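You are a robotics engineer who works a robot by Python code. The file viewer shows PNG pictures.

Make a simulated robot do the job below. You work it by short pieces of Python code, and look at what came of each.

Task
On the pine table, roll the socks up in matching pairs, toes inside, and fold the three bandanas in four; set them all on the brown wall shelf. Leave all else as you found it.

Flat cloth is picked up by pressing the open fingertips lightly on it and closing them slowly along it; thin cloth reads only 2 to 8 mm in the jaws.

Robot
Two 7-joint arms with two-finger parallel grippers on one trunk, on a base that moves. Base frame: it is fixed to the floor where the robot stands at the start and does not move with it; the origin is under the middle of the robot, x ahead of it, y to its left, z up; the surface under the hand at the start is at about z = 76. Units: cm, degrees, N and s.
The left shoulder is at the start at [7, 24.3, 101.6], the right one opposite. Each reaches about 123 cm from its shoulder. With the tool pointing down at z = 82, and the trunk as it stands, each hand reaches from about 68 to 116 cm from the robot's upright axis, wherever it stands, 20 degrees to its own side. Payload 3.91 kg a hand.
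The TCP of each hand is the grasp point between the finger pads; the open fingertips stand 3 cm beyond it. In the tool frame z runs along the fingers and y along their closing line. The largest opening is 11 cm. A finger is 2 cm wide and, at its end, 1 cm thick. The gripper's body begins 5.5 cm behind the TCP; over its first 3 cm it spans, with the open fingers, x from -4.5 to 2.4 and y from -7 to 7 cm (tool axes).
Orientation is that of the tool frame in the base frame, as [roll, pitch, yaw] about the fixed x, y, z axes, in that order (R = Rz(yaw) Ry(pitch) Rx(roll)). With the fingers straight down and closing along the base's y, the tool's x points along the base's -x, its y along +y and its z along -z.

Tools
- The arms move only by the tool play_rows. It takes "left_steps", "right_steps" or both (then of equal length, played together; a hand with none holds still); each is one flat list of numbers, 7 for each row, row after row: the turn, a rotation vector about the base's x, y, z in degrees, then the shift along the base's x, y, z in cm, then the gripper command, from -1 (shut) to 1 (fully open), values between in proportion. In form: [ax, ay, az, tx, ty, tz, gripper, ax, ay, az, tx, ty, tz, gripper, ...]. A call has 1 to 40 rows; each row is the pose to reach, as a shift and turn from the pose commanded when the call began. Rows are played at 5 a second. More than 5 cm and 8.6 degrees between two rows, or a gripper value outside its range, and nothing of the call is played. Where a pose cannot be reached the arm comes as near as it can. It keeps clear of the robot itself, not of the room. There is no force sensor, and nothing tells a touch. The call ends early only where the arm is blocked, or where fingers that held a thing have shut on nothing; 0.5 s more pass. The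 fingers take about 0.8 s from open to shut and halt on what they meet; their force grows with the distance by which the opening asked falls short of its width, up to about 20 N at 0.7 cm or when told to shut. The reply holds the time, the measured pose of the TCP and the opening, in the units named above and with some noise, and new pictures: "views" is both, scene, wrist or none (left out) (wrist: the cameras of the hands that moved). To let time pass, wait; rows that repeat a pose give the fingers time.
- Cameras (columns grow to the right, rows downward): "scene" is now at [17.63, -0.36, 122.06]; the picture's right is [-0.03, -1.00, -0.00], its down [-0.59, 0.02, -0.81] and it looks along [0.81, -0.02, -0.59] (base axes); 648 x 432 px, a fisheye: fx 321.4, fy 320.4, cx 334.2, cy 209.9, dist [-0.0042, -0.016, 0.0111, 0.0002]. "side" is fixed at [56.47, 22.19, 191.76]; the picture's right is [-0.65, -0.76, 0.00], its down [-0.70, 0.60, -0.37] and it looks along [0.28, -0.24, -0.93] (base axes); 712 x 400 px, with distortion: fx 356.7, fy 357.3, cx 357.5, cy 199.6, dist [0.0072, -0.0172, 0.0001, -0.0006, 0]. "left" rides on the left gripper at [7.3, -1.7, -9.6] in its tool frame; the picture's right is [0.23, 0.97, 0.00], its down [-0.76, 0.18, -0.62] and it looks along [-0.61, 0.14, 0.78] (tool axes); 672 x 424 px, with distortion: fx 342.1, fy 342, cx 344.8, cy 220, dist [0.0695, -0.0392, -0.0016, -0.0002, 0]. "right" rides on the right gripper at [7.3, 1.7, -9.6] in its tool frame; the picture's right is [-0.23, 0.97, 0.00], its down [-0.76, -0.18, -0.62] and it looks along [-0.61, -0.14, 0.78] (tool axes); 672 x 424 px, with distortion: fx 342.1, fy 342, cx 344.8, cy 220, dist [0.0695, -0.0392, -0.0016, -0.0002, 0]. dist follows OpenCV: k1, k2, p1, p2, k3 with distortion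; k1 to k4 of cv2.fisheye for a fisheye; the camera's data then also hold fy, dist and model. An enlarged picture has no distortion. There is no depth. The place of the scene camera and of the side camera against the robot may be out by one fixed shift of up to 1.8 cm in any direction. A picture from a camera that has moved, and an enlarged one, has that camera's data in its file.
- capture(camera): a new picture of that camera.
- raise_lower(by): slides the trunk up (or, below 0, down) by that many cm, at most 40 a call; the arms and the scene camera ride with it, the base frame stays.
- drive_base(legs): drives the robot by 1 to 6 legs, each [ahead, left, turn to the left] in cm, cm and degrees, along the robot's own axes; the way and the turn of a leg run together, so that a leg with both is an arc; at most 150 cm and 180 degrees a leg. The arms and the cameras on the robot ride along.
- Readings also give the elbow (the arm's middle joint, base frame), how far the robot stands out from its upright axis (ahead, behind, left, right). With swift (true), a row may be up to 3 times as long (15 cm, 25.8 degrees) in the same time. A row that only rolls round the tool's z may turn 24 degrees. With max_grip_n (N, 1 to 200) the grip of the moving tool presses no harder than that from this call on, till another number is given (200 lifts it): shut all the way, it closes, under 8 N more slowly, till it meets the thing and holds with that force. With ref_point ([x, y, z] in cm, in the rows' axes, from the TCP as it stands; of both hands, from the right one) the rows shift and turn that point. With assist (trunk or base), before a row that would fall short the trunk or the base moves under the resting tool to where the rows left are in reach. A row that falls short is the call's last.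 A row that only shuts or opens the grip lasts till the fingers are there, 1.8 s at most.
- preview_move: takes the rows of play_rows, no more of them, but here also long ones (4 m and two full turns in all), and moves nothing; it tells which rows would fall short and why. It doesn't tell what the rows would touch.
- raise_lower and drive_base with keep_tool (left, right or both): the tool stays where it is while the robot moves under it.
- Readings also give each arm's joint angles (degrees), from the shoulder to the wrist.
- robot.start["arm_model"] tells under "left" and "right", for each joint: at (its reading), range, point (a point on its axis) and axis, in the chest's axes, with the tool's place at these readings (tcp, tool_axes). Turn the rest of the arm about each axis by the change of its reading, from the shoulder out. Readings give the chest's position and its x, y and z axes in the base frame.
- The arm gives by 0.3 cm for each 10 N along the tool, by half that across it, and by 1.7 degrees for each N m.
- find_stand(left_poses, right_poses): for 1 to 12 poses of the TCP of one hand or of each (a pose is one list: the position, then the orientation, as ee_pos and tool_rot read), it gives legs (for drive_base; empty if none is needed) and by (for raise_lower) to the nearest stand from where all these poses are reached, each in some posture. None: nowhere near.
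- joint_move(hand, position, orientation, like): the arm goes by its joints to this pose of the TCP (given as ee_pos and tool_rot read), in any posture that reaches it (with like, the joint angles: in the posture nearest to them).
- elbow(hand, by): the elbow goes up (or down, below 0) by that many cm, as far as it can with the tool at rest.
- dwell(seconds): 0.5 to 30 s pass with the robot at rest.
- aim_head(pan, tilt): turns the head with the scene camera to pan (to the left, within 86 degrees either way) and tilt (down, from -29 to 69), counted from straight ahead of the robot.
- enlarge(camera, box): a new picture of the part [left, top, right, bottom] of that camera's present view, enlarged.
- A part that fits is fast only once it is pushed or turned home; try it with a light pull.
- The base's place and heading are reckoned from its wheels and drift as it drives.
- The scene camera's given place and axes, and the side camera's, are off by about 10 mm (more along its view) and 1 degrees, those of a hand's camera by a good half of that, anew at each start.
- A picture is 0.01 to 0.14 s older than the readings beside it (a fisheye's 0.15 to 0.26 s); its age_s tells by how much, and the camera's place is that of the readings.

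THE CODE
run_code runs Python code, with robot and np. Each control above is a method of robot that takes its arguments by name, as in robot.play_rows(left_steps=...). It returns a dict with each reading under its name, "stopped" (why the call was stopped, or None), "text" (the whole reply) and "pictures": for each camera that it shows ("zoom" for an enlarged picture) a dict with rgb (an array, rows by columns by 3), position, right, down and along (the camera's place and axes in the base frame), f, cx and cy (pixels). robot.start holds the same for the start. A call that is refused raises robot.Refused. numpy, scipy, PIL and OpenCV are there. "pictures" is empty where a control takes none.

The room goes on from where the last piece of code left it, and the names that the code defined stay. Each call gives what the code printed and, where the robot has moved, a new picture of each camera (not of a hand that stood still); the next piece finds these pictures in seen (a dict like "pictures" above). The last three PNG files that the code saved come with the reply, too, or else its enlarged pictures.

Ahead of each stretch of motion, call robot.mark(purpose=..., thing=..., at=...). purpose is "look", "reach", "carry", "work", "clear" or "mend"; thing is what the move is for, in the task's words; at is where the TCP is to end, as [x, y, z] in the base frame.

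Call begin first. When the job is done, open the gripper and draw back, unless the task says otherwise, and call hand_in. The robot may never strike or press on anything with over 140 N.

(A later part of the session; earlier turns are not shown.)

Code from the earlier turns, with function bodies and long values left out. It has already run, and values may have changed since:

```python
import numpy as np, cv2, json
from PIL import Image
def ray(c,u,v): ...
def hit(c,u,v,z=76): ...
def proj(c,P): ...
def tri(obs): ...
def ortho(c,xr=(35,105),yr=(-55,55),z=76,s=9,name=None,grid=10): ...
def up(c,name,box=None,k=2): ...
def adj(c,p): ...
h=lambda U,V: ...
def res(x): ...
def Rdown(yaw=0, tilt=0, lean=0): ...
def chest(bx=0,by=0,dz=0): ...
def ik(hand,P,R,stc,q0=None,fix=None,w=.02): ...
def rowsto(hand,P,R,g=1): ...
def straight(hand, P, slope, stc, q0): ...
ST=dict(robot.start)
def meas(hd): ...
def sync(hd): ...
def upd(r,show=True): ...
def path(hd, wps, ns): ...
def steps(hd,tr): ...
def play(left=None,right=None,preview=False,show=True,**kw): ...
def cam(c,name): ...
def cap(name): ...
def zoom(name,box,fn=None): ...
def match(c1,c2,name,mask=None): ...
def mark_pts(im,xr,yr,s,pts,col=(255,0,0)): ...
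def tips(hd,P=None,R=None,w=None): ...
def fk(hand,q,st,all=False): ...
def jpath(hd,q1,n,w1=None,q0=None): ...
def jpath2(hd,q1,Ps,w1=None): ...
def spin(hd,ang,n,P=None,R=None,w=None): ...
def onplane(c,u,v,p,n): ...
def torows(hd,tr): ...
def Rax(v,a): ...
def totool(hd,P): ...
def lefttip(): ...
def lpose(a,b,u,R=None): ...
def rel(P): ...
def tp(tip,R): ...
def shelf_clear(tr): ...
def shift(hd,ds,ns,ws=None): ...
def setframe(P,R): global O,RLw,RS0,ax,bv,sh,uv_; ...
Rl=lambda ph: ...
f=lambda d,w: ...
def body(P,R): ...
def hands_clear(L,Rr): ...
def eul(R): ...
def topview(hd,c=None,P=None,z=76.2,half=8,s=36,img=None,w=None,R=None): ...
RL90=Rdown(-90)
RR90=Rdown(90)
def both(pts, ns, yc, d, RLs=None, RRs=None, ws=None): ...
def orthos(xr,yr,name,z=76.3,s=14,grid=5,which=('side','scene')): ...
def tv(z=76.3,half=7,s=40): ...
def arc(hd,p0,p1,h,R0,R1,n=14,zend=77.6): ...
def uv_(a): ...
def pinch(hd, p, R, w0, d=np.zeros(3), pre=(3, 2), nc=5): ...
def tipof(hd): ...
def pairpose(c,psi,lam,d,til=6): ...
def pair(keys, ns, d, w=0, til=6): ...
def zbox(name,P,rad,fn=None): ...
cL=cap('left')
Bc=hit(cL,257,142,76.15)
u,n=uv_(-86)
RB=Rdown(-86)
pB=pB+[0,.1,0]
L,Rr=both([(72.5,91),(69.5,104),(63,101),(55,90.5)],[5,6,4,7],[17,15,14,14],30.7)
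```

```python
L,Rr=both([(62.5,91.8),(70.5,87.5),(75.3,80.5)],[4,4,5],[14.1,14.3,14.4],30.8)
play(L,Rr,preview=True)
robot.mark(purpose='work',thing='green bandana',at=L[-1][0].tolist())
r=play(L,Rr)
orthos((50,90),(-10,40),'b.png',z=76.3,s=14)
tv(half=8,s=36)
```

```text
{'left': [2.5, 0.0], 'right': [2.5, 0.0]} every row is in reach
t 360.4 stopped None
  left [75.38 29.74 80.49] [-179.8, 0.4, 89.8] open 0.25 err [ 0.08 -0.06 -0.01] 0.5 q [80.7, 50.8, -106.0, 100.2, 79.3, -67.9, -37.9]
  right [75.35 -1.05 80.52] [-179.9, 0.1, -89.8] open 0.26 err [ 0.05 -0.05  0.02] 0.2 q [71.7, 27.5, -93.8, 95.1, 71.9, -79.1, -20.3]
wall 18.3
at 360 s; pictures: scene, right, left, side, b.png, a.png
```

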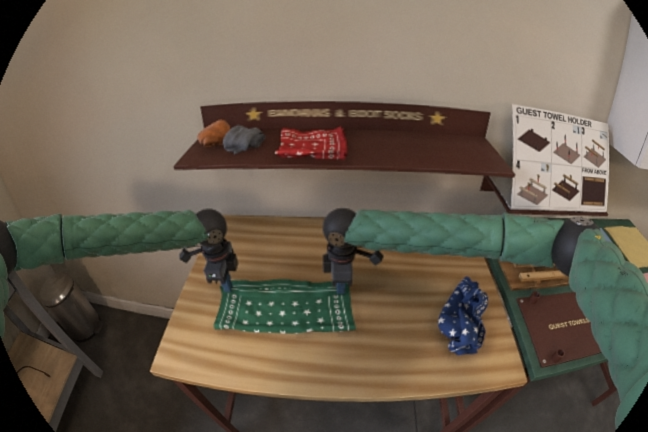

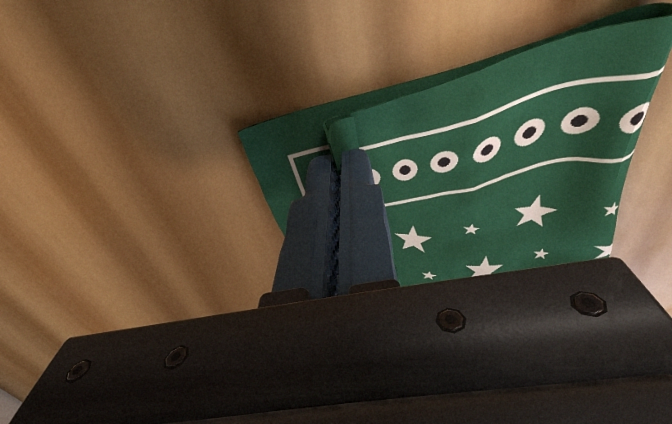

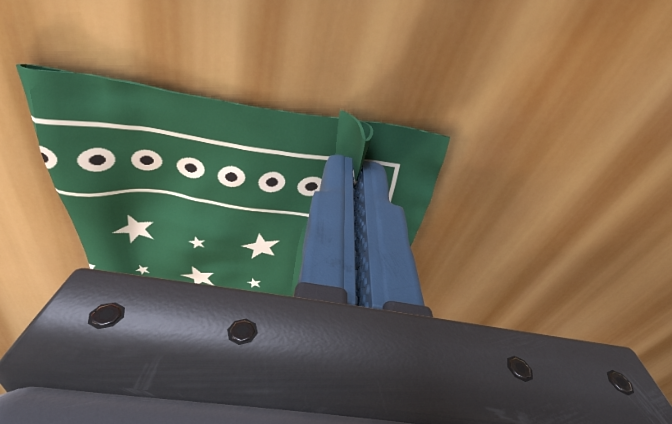

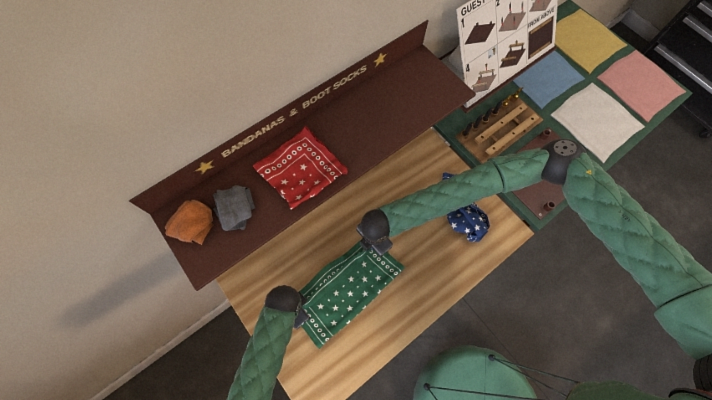

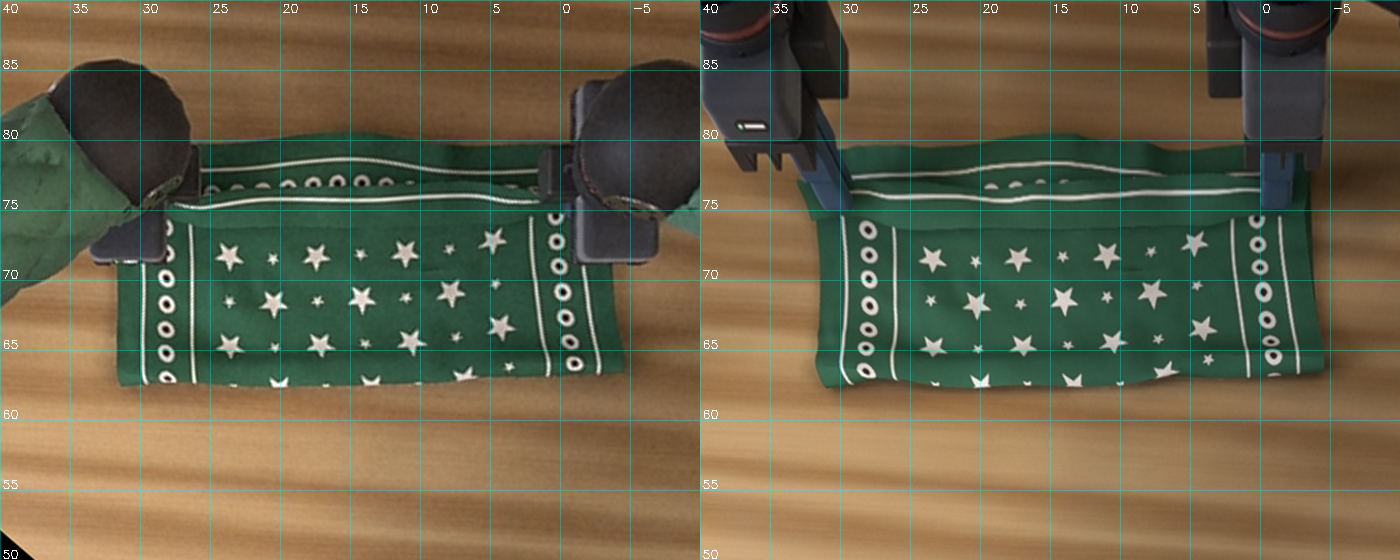

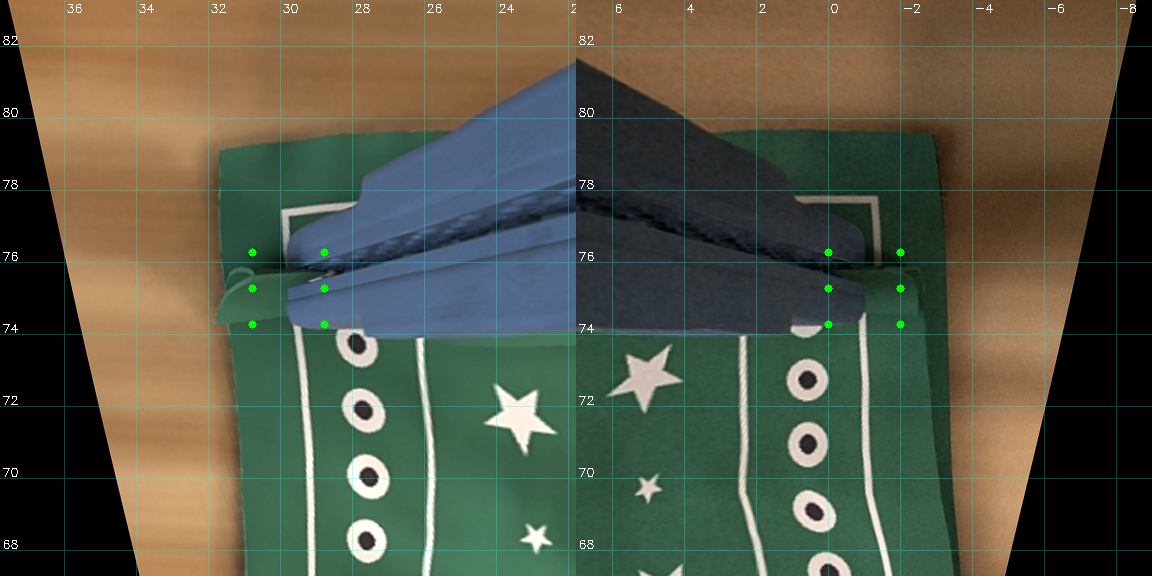

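```python
L,Rr=both([(77.6,80.2),(79.3,80.6),(78.5,84),(73,88)],[3,3,3,4],14.4,30.8,ws=[4.6,4.6,4.6,4.6])
L=[(P,R,max(w,2.0)) for P,R,w in L];Rr=[(P,R,max(w,2.0)) for P,R,w in Rr]
print(shelf_clear(L),shelf_clear(Rr))
robot.mark(purpose='clear',thing='green bandana',at=L[-1][0].tolist())
r=play(L,Rr)
orthos((50,90),(-10,40),'b.png',z=76.3,s=14)
```

```text
5.0 3.7
t 364.0 stopped None
  left [72.94 29.71 88.02] [-179.7, 0.5, 89.8] open 4.58 err [-0.06 -0.09  0.02] 0.6 q [85.1, 54.5, -104.4, 107.2, 81.6, -73.0, -36.0]
  right [73.07 -1.03 88.01] [180.0, -0.1, -89.9] open 4.56 err [ 0.07 -0.03  0.01] 0.1 q [75.6, 29.5, -92.1, 101.8, 75.3, -83.5, -16.7]
wall 12.5
at 364 s; pictures: scene, right, left, side, b.png
```

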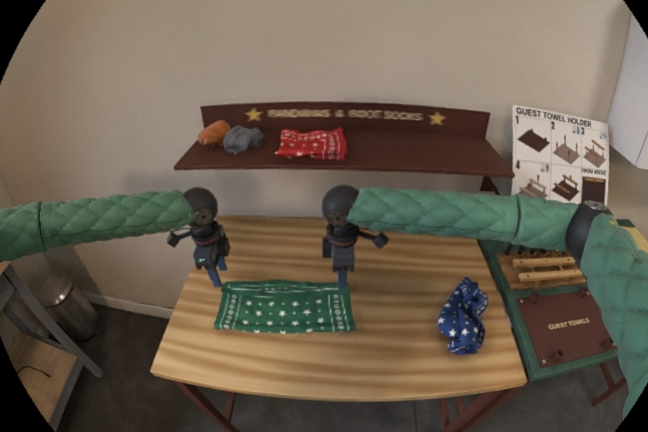

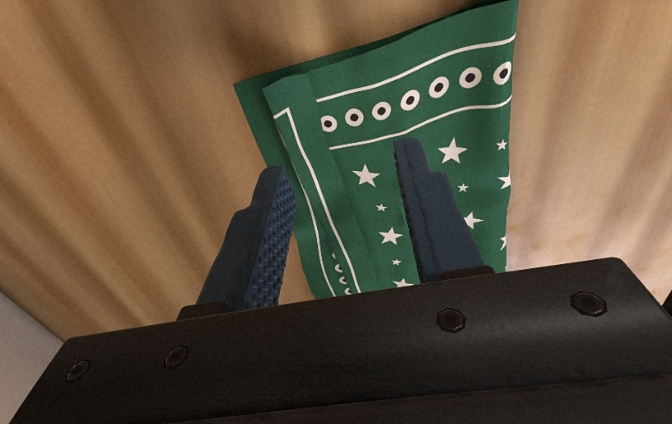

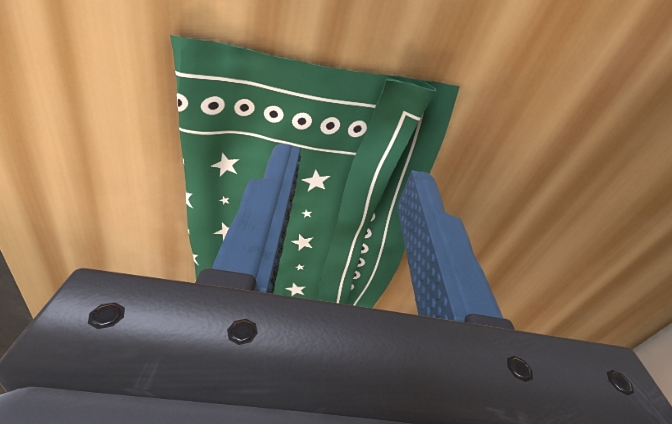

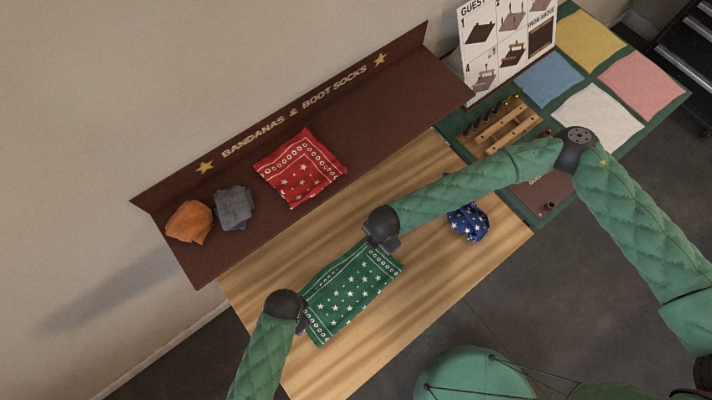

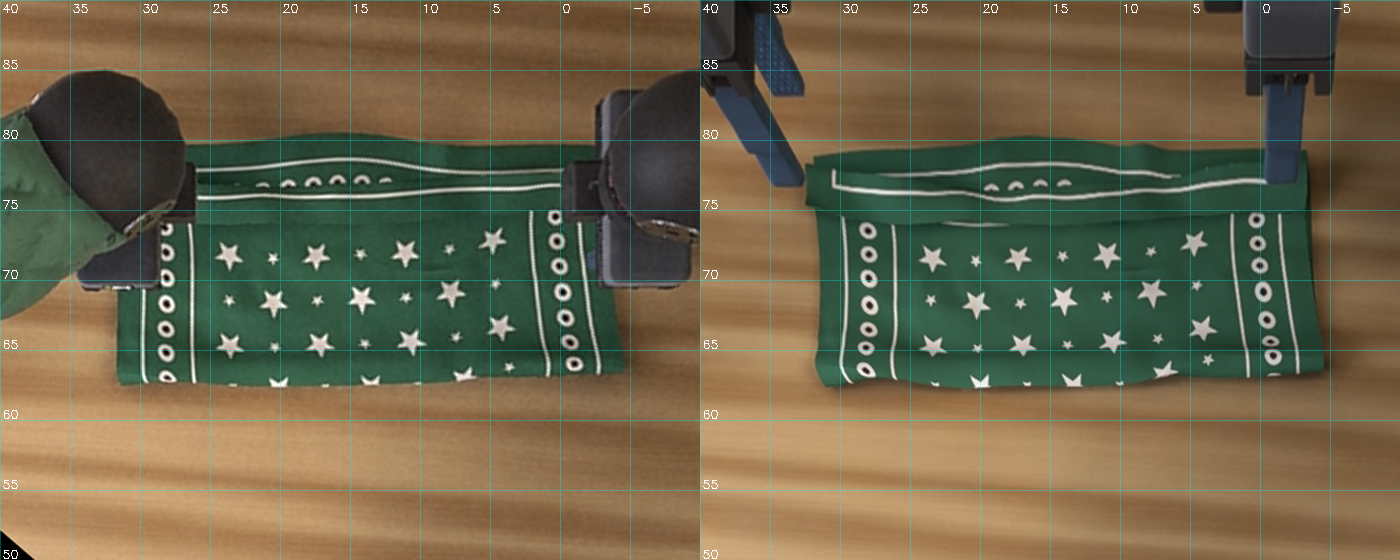

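```python
R0=Rdown(0);R180=Rdown(180)
L=path('left',[([72.3,24.5,85],Rdown(-25),8.5),([72.6,23.8,80.6],R0,8.5),([73.8,23.8,79.78],R0,8.5),([79.8,23.8,79.78],R0,8.5),([80.6,23.8,81.2],R0,8.5),([76,23,85.5],R0,7)],[8,4,2,7,2,4])
Rr=path('right',[([72.3,4.3,85],Rdown(155),8.5),([72.6,5,80.6],R180,8.5),([73.8,5,79.78],R180,8.5),([79.8,5,79.78],R180,8.5),([80.6,5,81.2],R180,8.5),([76,6,85.5],R180,7)],[8,4,2,7,2,4])
print(hands_clear(L,Rr),shelf_clear(L),shelf_clear(Rr));play(L,Rr,preview=True)
```

```text
1.8 4.3 3.6
{'left': [2.0, 8.1], 'right': [2.1, 8.1]} every row is in reach
at 364 s; pictures: scene, side
```

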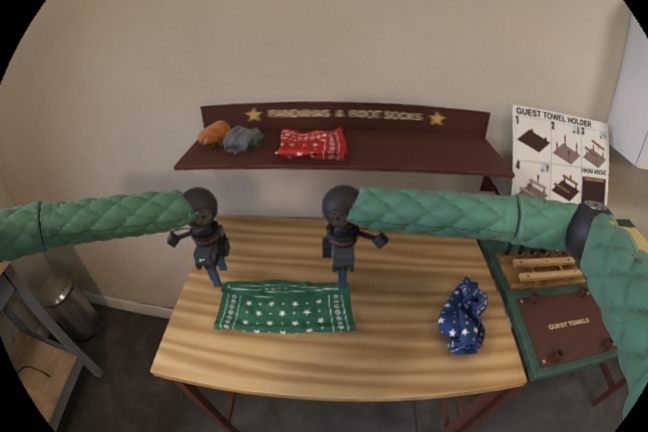

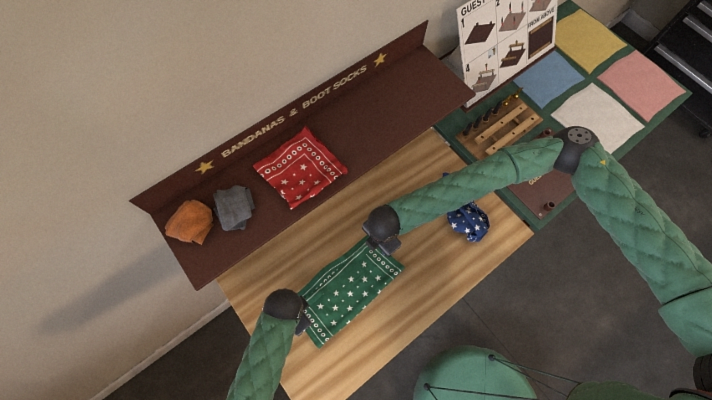

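```python
robot.mark(purpose='work',thing='green bandana',at=L[20][0].tolist())
k=18;print(L[k-1][0]);Lr,Rrr=L[k:],Rr[k:]
r=play(L[:k],Rr[:k])
orthos((55,90),(-10,40),'b.png',z=76.3,s=14)
```

```text
[77.44006818 23.8        79.78      ]
t 368.0 stopped None
  left [77.42 23.79 79.77] [-179.7, -0.1, 179.7] open 8.49 err [-0.02 -0.01 -0.01] 0.4 q [77.2, 45.2, -101.4, 97.3, 77.5, -70.6, 54.9]
  right [77.57  4.92 79.7 ] [180.0, 0.1, 0.0] open 8.46 err [ 0.13 -0.08 -0.08] 0.1 q [76.6, 20.1, -100.7, 88.2, 77.0, -74.3, -108.9]
wall 10.1
at 368 s; pictures: scene, right, left, side, b.png
```

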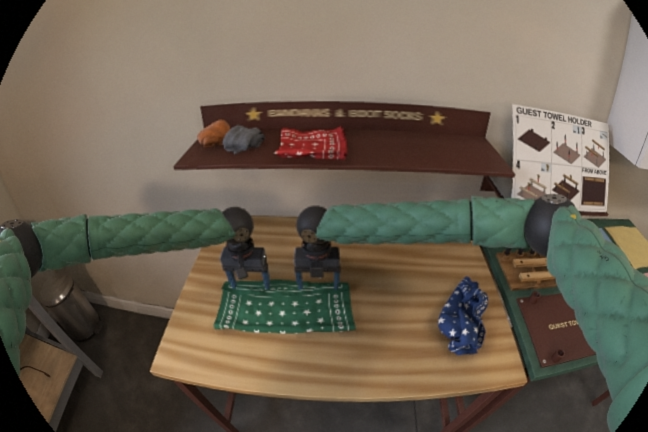

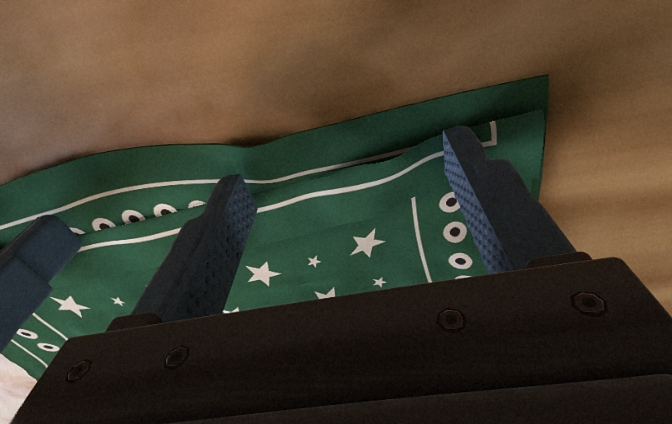

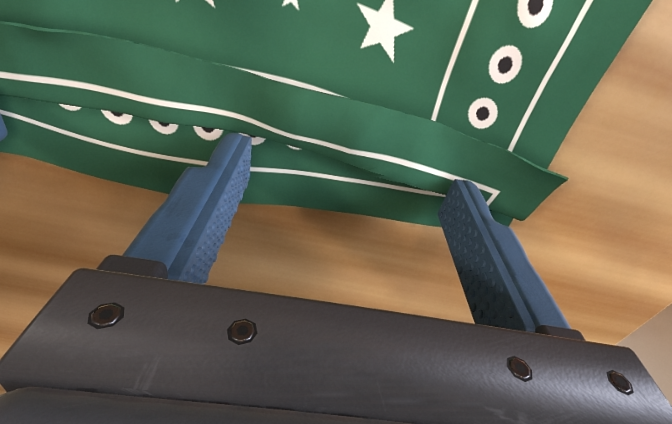

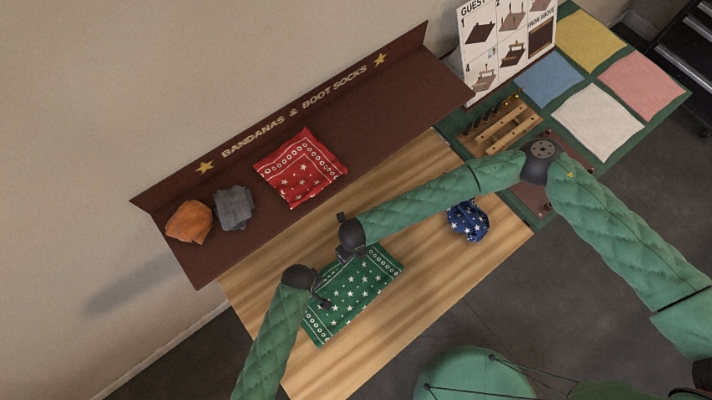

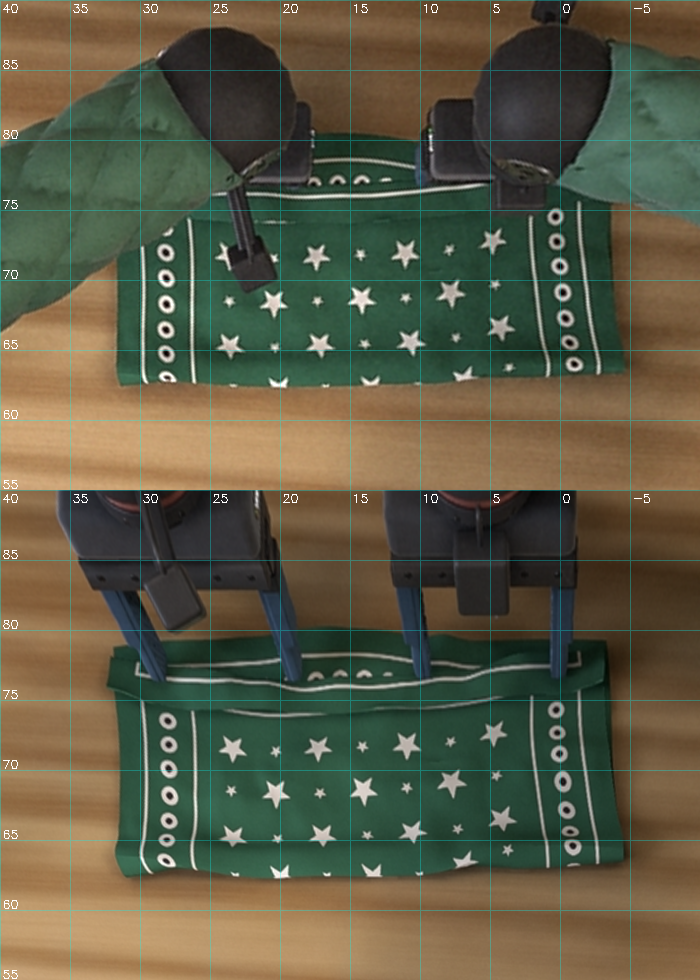

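```python
zb=79.44
L=path('left',[([76.5,23.8,81.4],R0,8.5),([73.6,23.8,81.0],R0,8.5),([73.4,23.8,zb],R0,8.5),([77.6,23.8,zb],R0,8.5)],[2,2,3,5])
Rr=path('right',[([76.5,5,81.4],R180,8.5),([73.8,5,81.0],R180,8.5),([73.6,5,zb+.04],R180,8.5),([77.8,5,zb+.04],R180,8.5)],[2,2,3,5])
robot.mark(purpose='mend',thing='green bandana',at=L[-1][0].tolist())
r=play(L,Rr)
orthos((55,90),(-10,40),'b.png',z=76.3,s=14)
```

```text
t 370.9 stopped None
  left [77.6  23.73 79.42] [-179.7, -0.1, 179.7] open 8.48 err [ 0.   -0.07 -0.02] 0.4 q [76.5, 45.0, -100.9, 96.8, 77.2, -70.7, 54.6]
  right [77.82  4.92 79.51] [180.0, 0.1, 0.0] open 8.46 err [ 0.02 -0.08  0.03] 0.1 q [76.4, 19.9, -100.7, 87.6, 76.9, -74.2, -109.3]
wall 16.0
at 371 s; pictures: scene, left, side, b.png
```

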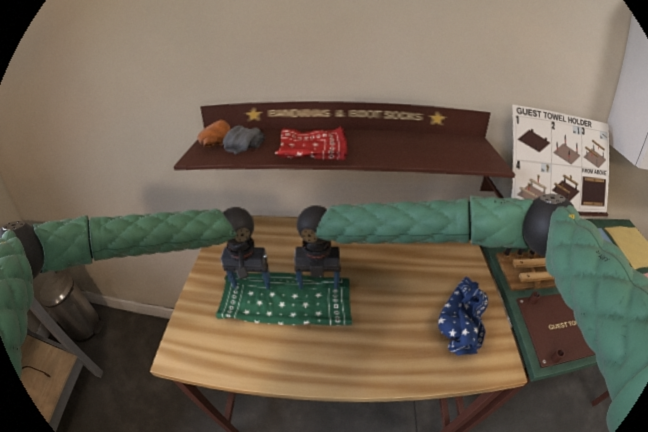

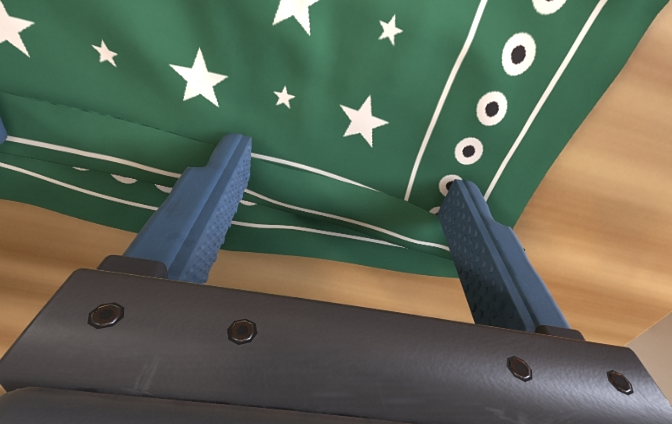

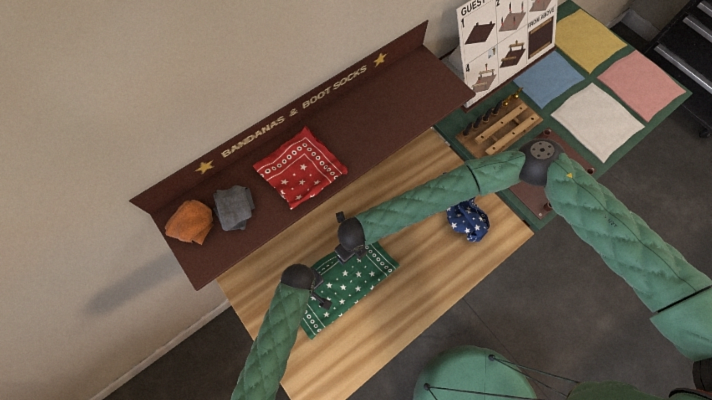

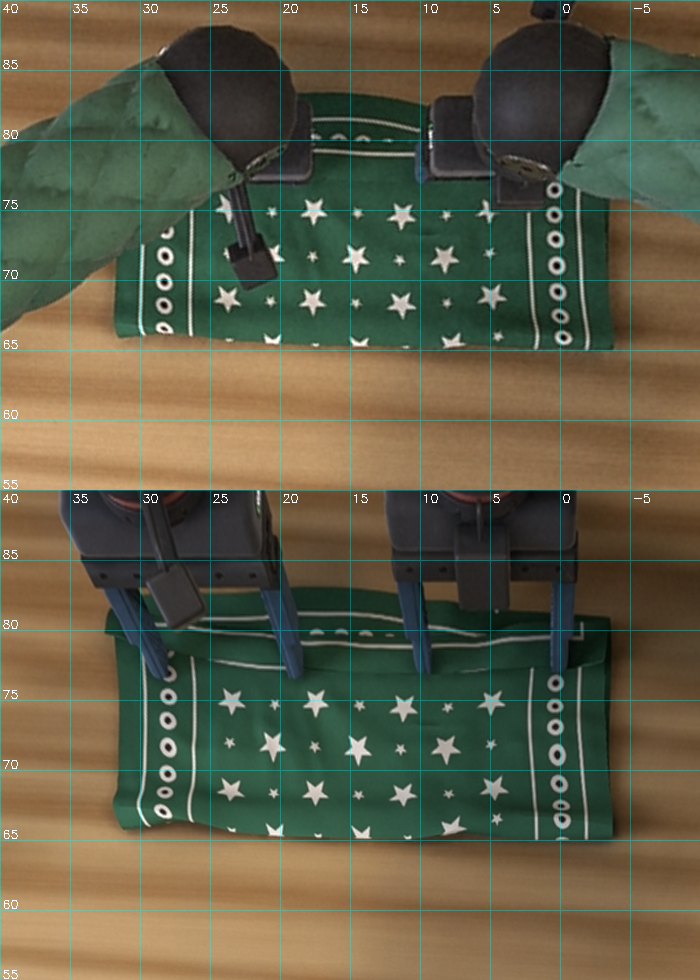

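```python
pl=np.array([67.0,29.4,79.5]);pr=np.array([66.0,-1.5,79.5])
L=path('left',[([76.8,24,82.5],Rdown(-5),8.5),([70,28,84.5],Rdown(-60),5),(tp(pl,RL90),RL90,3.8)],[3,7,5])
Rr=path('right',[([76.8,4.8,82.5],Rdown(175),8.5),([69.5,0,84.5],Rdown(120),5),(tp(pr,RR90),RR90,3.8)],[3,7,5])
print(hands_clear(L,Rr));play(L,Rr,preview=True)
robot.mark(purpose='mend',thing='green bandana',at=L[-1][0].tolist())
r=play(L,Rr)
tv(z=76.7)
orthos((55,90),(-10,40),'b.png',z=76.3,s=14)
```

```text
3.7
{'left': [1.4, 7.9], 'right': [1.6, 7.9]} every row is in reach
t 374.6 stopped None
  left [67.   29.3  82.47] [-179.7, 0.3, 89.6] open 3.71 err [ 0.   -0.1  -0.03] 0.6 q [82.0, 56.3, -107.9, 112.4, 75.6, -69.0, -30.9]
  right [66.08 -1.55 82.5 ] [179.8, -0.2, -90.1] open 3.76 err [ 0.08 -0.05  0.  ] 0.3 q [71.5, 31.4, -95.1, 108.3, 69.8, -81.4, -10.7]
wall 8.8
at 375 s; pictures: scene, right, left, side, a.png, b.png
```

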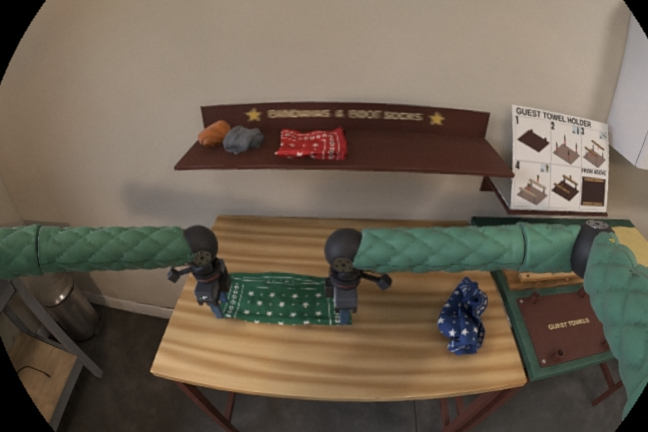

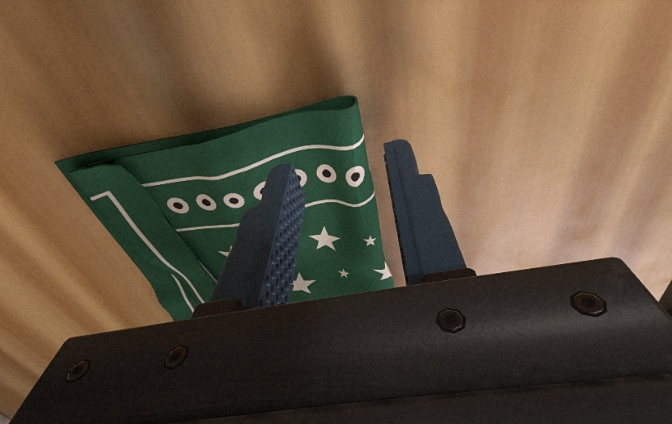

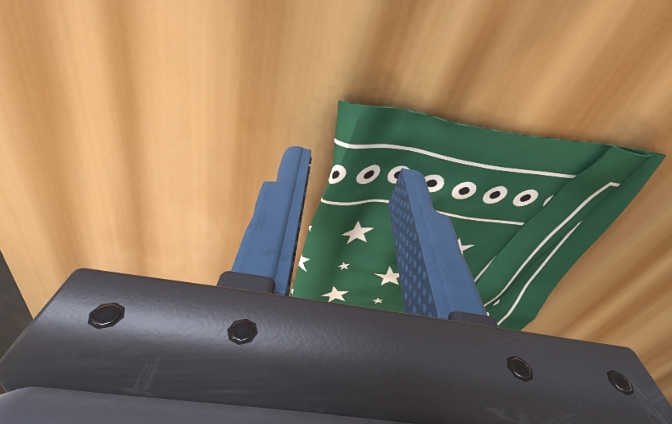

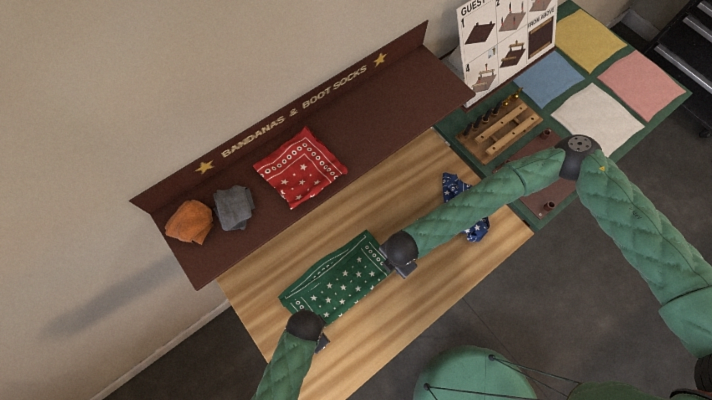

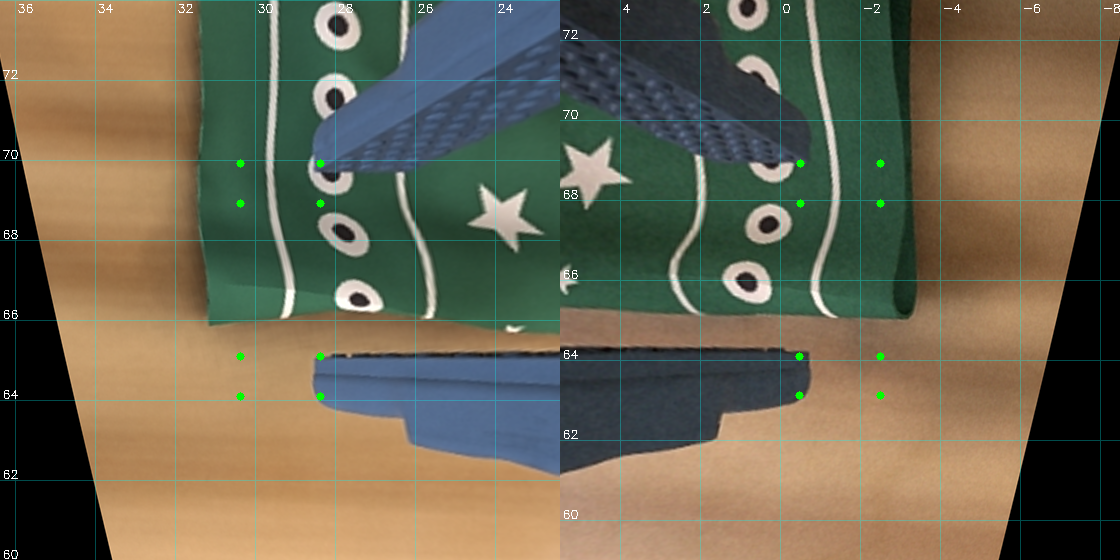

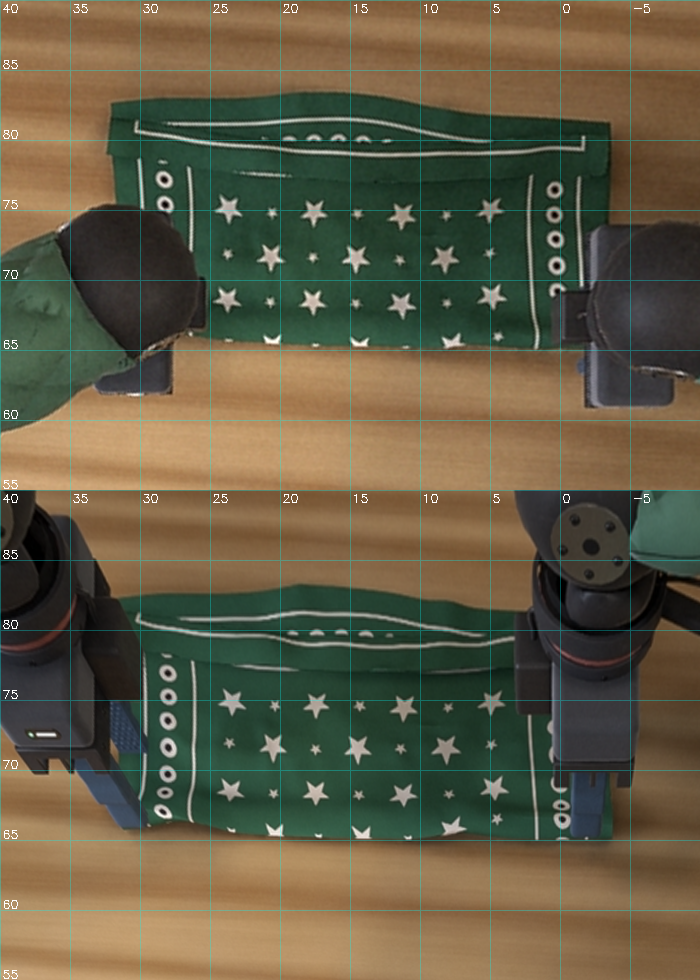

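```python
pl=np.array([67.0,29.2,76.25]);pr=np.array([66.2,-1.2,76.25])
L=pinch('left',pl,RL90,3.8,np.array([1.,0,0]),pre=(2,2),nc=4);Rr=pinch('right',pr,RR90,3.8,np.array([1.,0,0]),pre=(2,2),nc=4)
robot.mark(purpose='mend',thing='green bandana',at=[76,27,99])
r=play(L,Rr)
if min(ST[h]['opening'] if 'opening' in ST[h] else 1 for h in('left','right'))>.1: pass
```

```text
t 376.8 stopped None
  left [67.86 29.09 79.33] [-179.6, 0.4, 89.7] open 0.25 err [-0.14 -0.11  0.08] 0.6 q [80.3, 54.5, -108.9, 109.5, 74.9, -66.7, -31.4]
  right [67.27 -1.19 79.32] [179.9, -0.2, -90.0] open 0.25 err [0.07 0.01 0.07] 0.2 q [69.7, 30.2, -95.5, 104.9, 68.3, -79.7, -12.4]
wall 12.9
Traceback (most recent call last):
  File "code134", line 6, in <module>
    if min(ST[h]['opening'] if 'opening' in ST[h] else 1 for h in('left','right'))>.1: pass
       ~~~^^^^^^^^^^^^^^^^^^^^^^^^^^^^^^^^^^^^^^^^^^^^^^^^^^^^^^^^^^^^^^^^^^^^^^^^
  File "code134", line 6, in <genexpr>
    if min(ST[h]['opening'] if 'opening' in ST[h] else 1 for h in('left','right'))>.1: pass
                                            ~~^^^
KeyError: 'left'
at 377 s; pictures: scene, right, left, side
```

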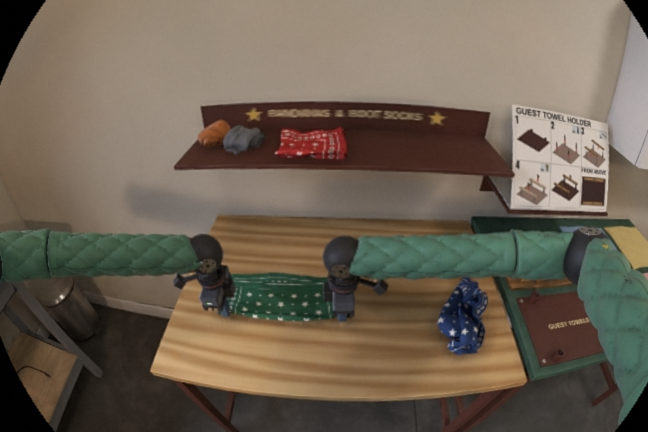

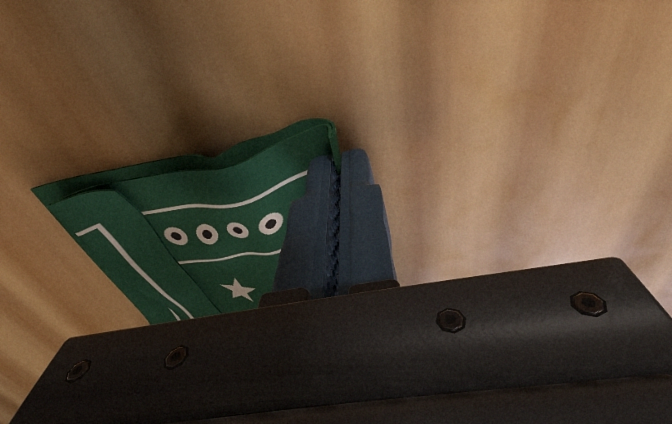

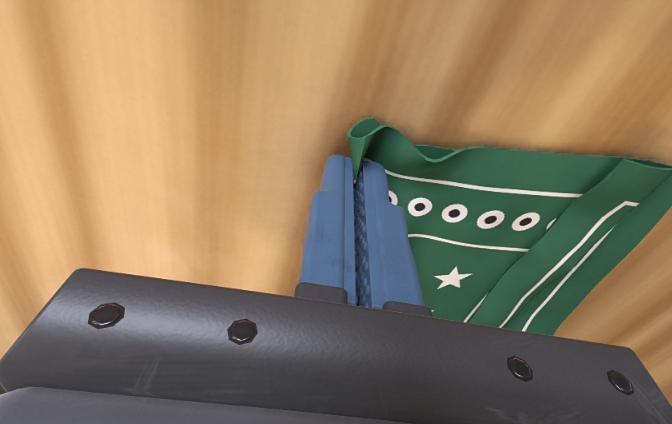

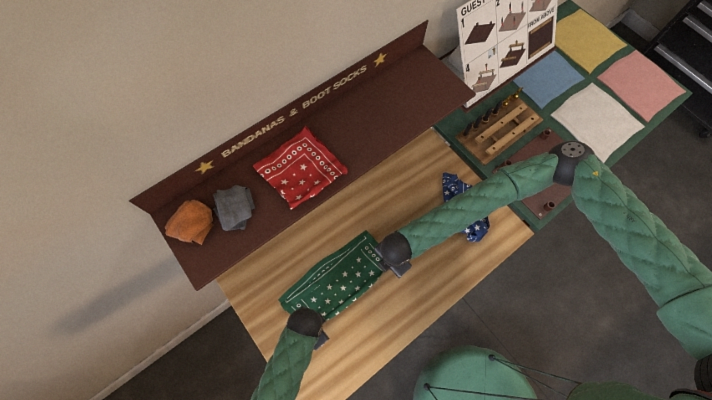

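```python
a,b=tipof('left'),tipof('right');m=(a+b)/2;dd=np.linalg.norm(b-a);psi0=np.degrees(np.arctan2(b[1]-a[1],b[0]-a[0]));print(m,dd,psi0)
keys=[[*m,psi0,0],[71.5,12.5,86,-90,6],[78,10,96,-90,15]]
L,Rr=pair(keys,[5,6],dd,til=0)
print(shelf_clear(L),shelf_clear(Rr))
robot.mark(purpose='mend',thing='green bandana',at=L[-1][0].tolist())
r=play(L,Rr)
z1=zbox('scene',[78,10,87],17,'a.png');z2=zbox('side',[78,10,87],17,'b.png')
```

```text
[67.6  14.   76.25] 30.41052449399714 -91.50743575877496
5.0 3.7
t 379.5 stopped None
  left [77.17 25.19 98.94] [165.2, 0.4, 89.6] open 0.23 err [-0.05 -0.02  0.04] 0.6 q [91.9, 53.1, -101.6, 111.6, 73.8, -72.2, -28.5]
  right [77.25 -5.22 98.89] [-165.0, -0.2, -89.9] open 0.25 err [ 0.03 -0.01 -0.01] 0.2 q [82.1, 34.7, -89.4, 107.7, 67.6, -84.0, -16.0]
wall 20.5
at 380 s; pictures: scene, right, left, side, a.png, b.png
```

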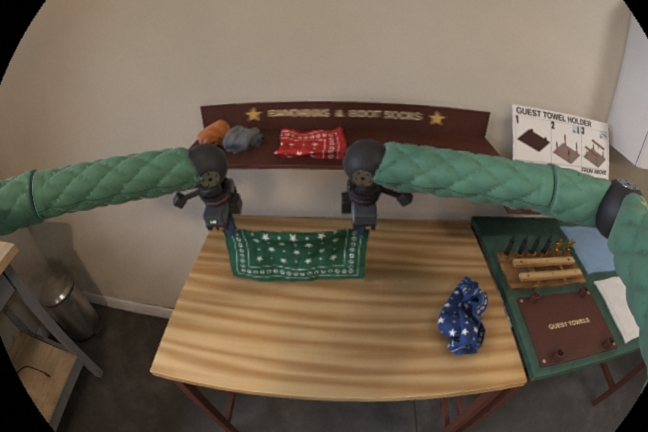

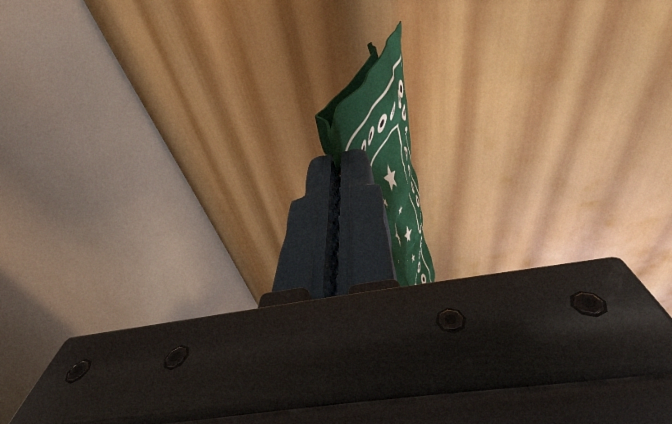

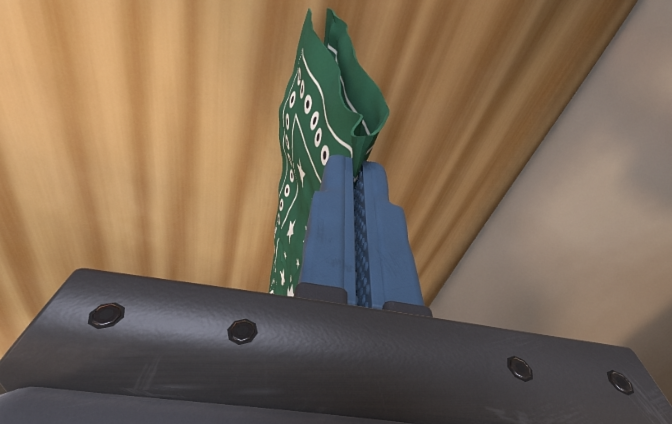

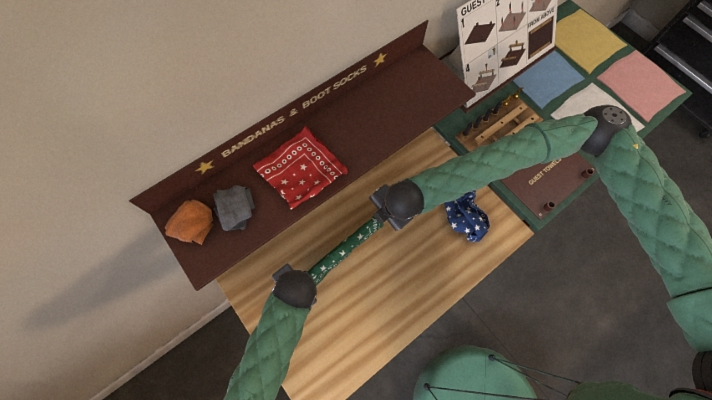

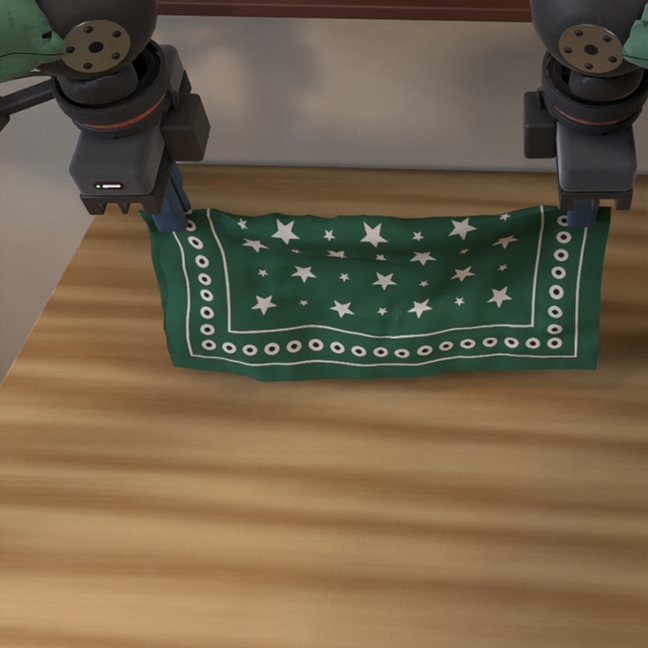

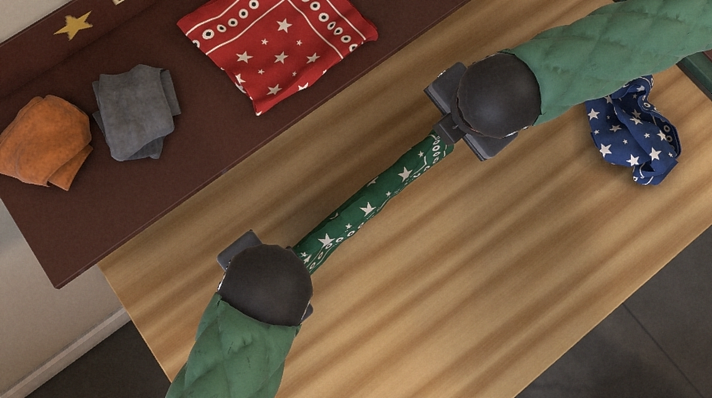

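```python
zl=zoom('left',[250,0,430,170],'a.png');zr=zoom('right',[280,0,460,170],'b.png')
```

```text
at 382 s; pictures: a.png, b.png
```

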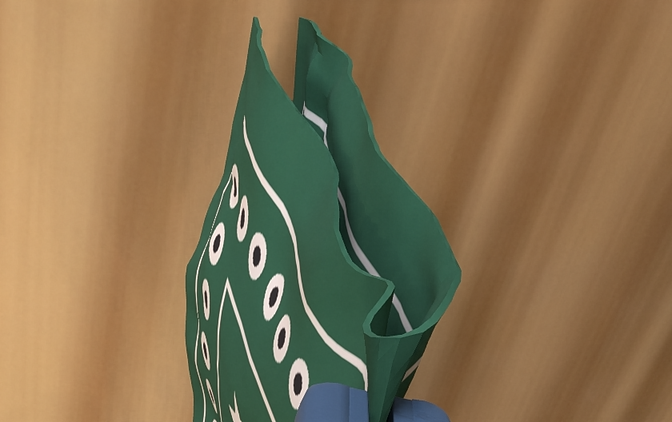

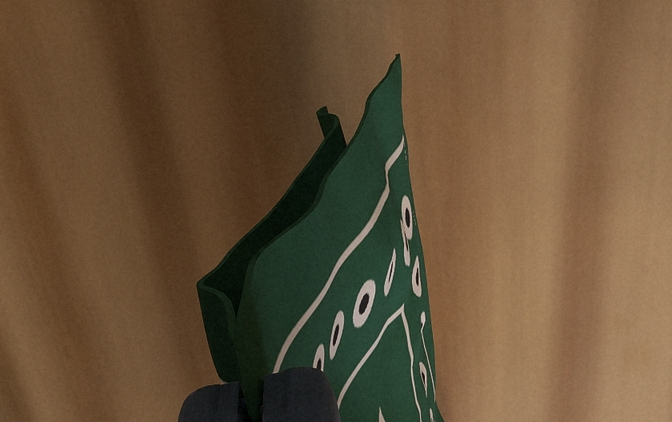

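```python
m=(tipof('left')+tipof('right'))/2
keys=[[*m,-90,15],[77.0,10,92.3,-90,17],[73,10,88.8,-90,22],[67,10,83.3,-90,28],[63,10,79.5,-90,33],[61.2,10,77.4,-90,35]]
L,Rr=pair(keys,[3,3,4,3,3],dd,til=0)
keys=[[61.2,10,77.4,-90,35],[60.8,10,77.7,-90,35],[57.5,10,78.6,-90,33],[58,10,84,-90,20]]
L2,Rr2=pair(keys,[3,3,3],dd,w=[1.2,2.2,2.6,3.5],til=0)
print(shelf_clear(L),shelf_clear(Rr));play(L+L2,Rr+Rr2,preview=True)
robot.mark(purpose='work',thing='green bandana',at=L[-1][0].tolist())
r=play(L+L2,Rr+Rr2)
orthos((50,85),(-15,35),'b.png',z=76.3,s=16)
```

```text
5.5 4.3
{'left': [2.6, 5.8], 'right': [2.6, 5.8]} every row is in reach
t 388.3 stopped None
  left [57.01 25.14 86.81] [160.1, 0.3, 89.6] open 3.54 err [ 0.04 -0.07 -0.01] 0.5 q [80.0, 62.1, -108.7, 133.9, 45.8, -69.8, -7.9]
  right [57.03 -5.23 86.85] [-159.9, -0.1, -89.9] open 3.54 err [ 0.06 -0.02  0.03] 0.2 q [71.1, 38.5, -98.2, 129.4, 45.2, -85.9, 4.9]
wall 35.6
at 388 s; pictures: scene, right, left, side, b.png
```

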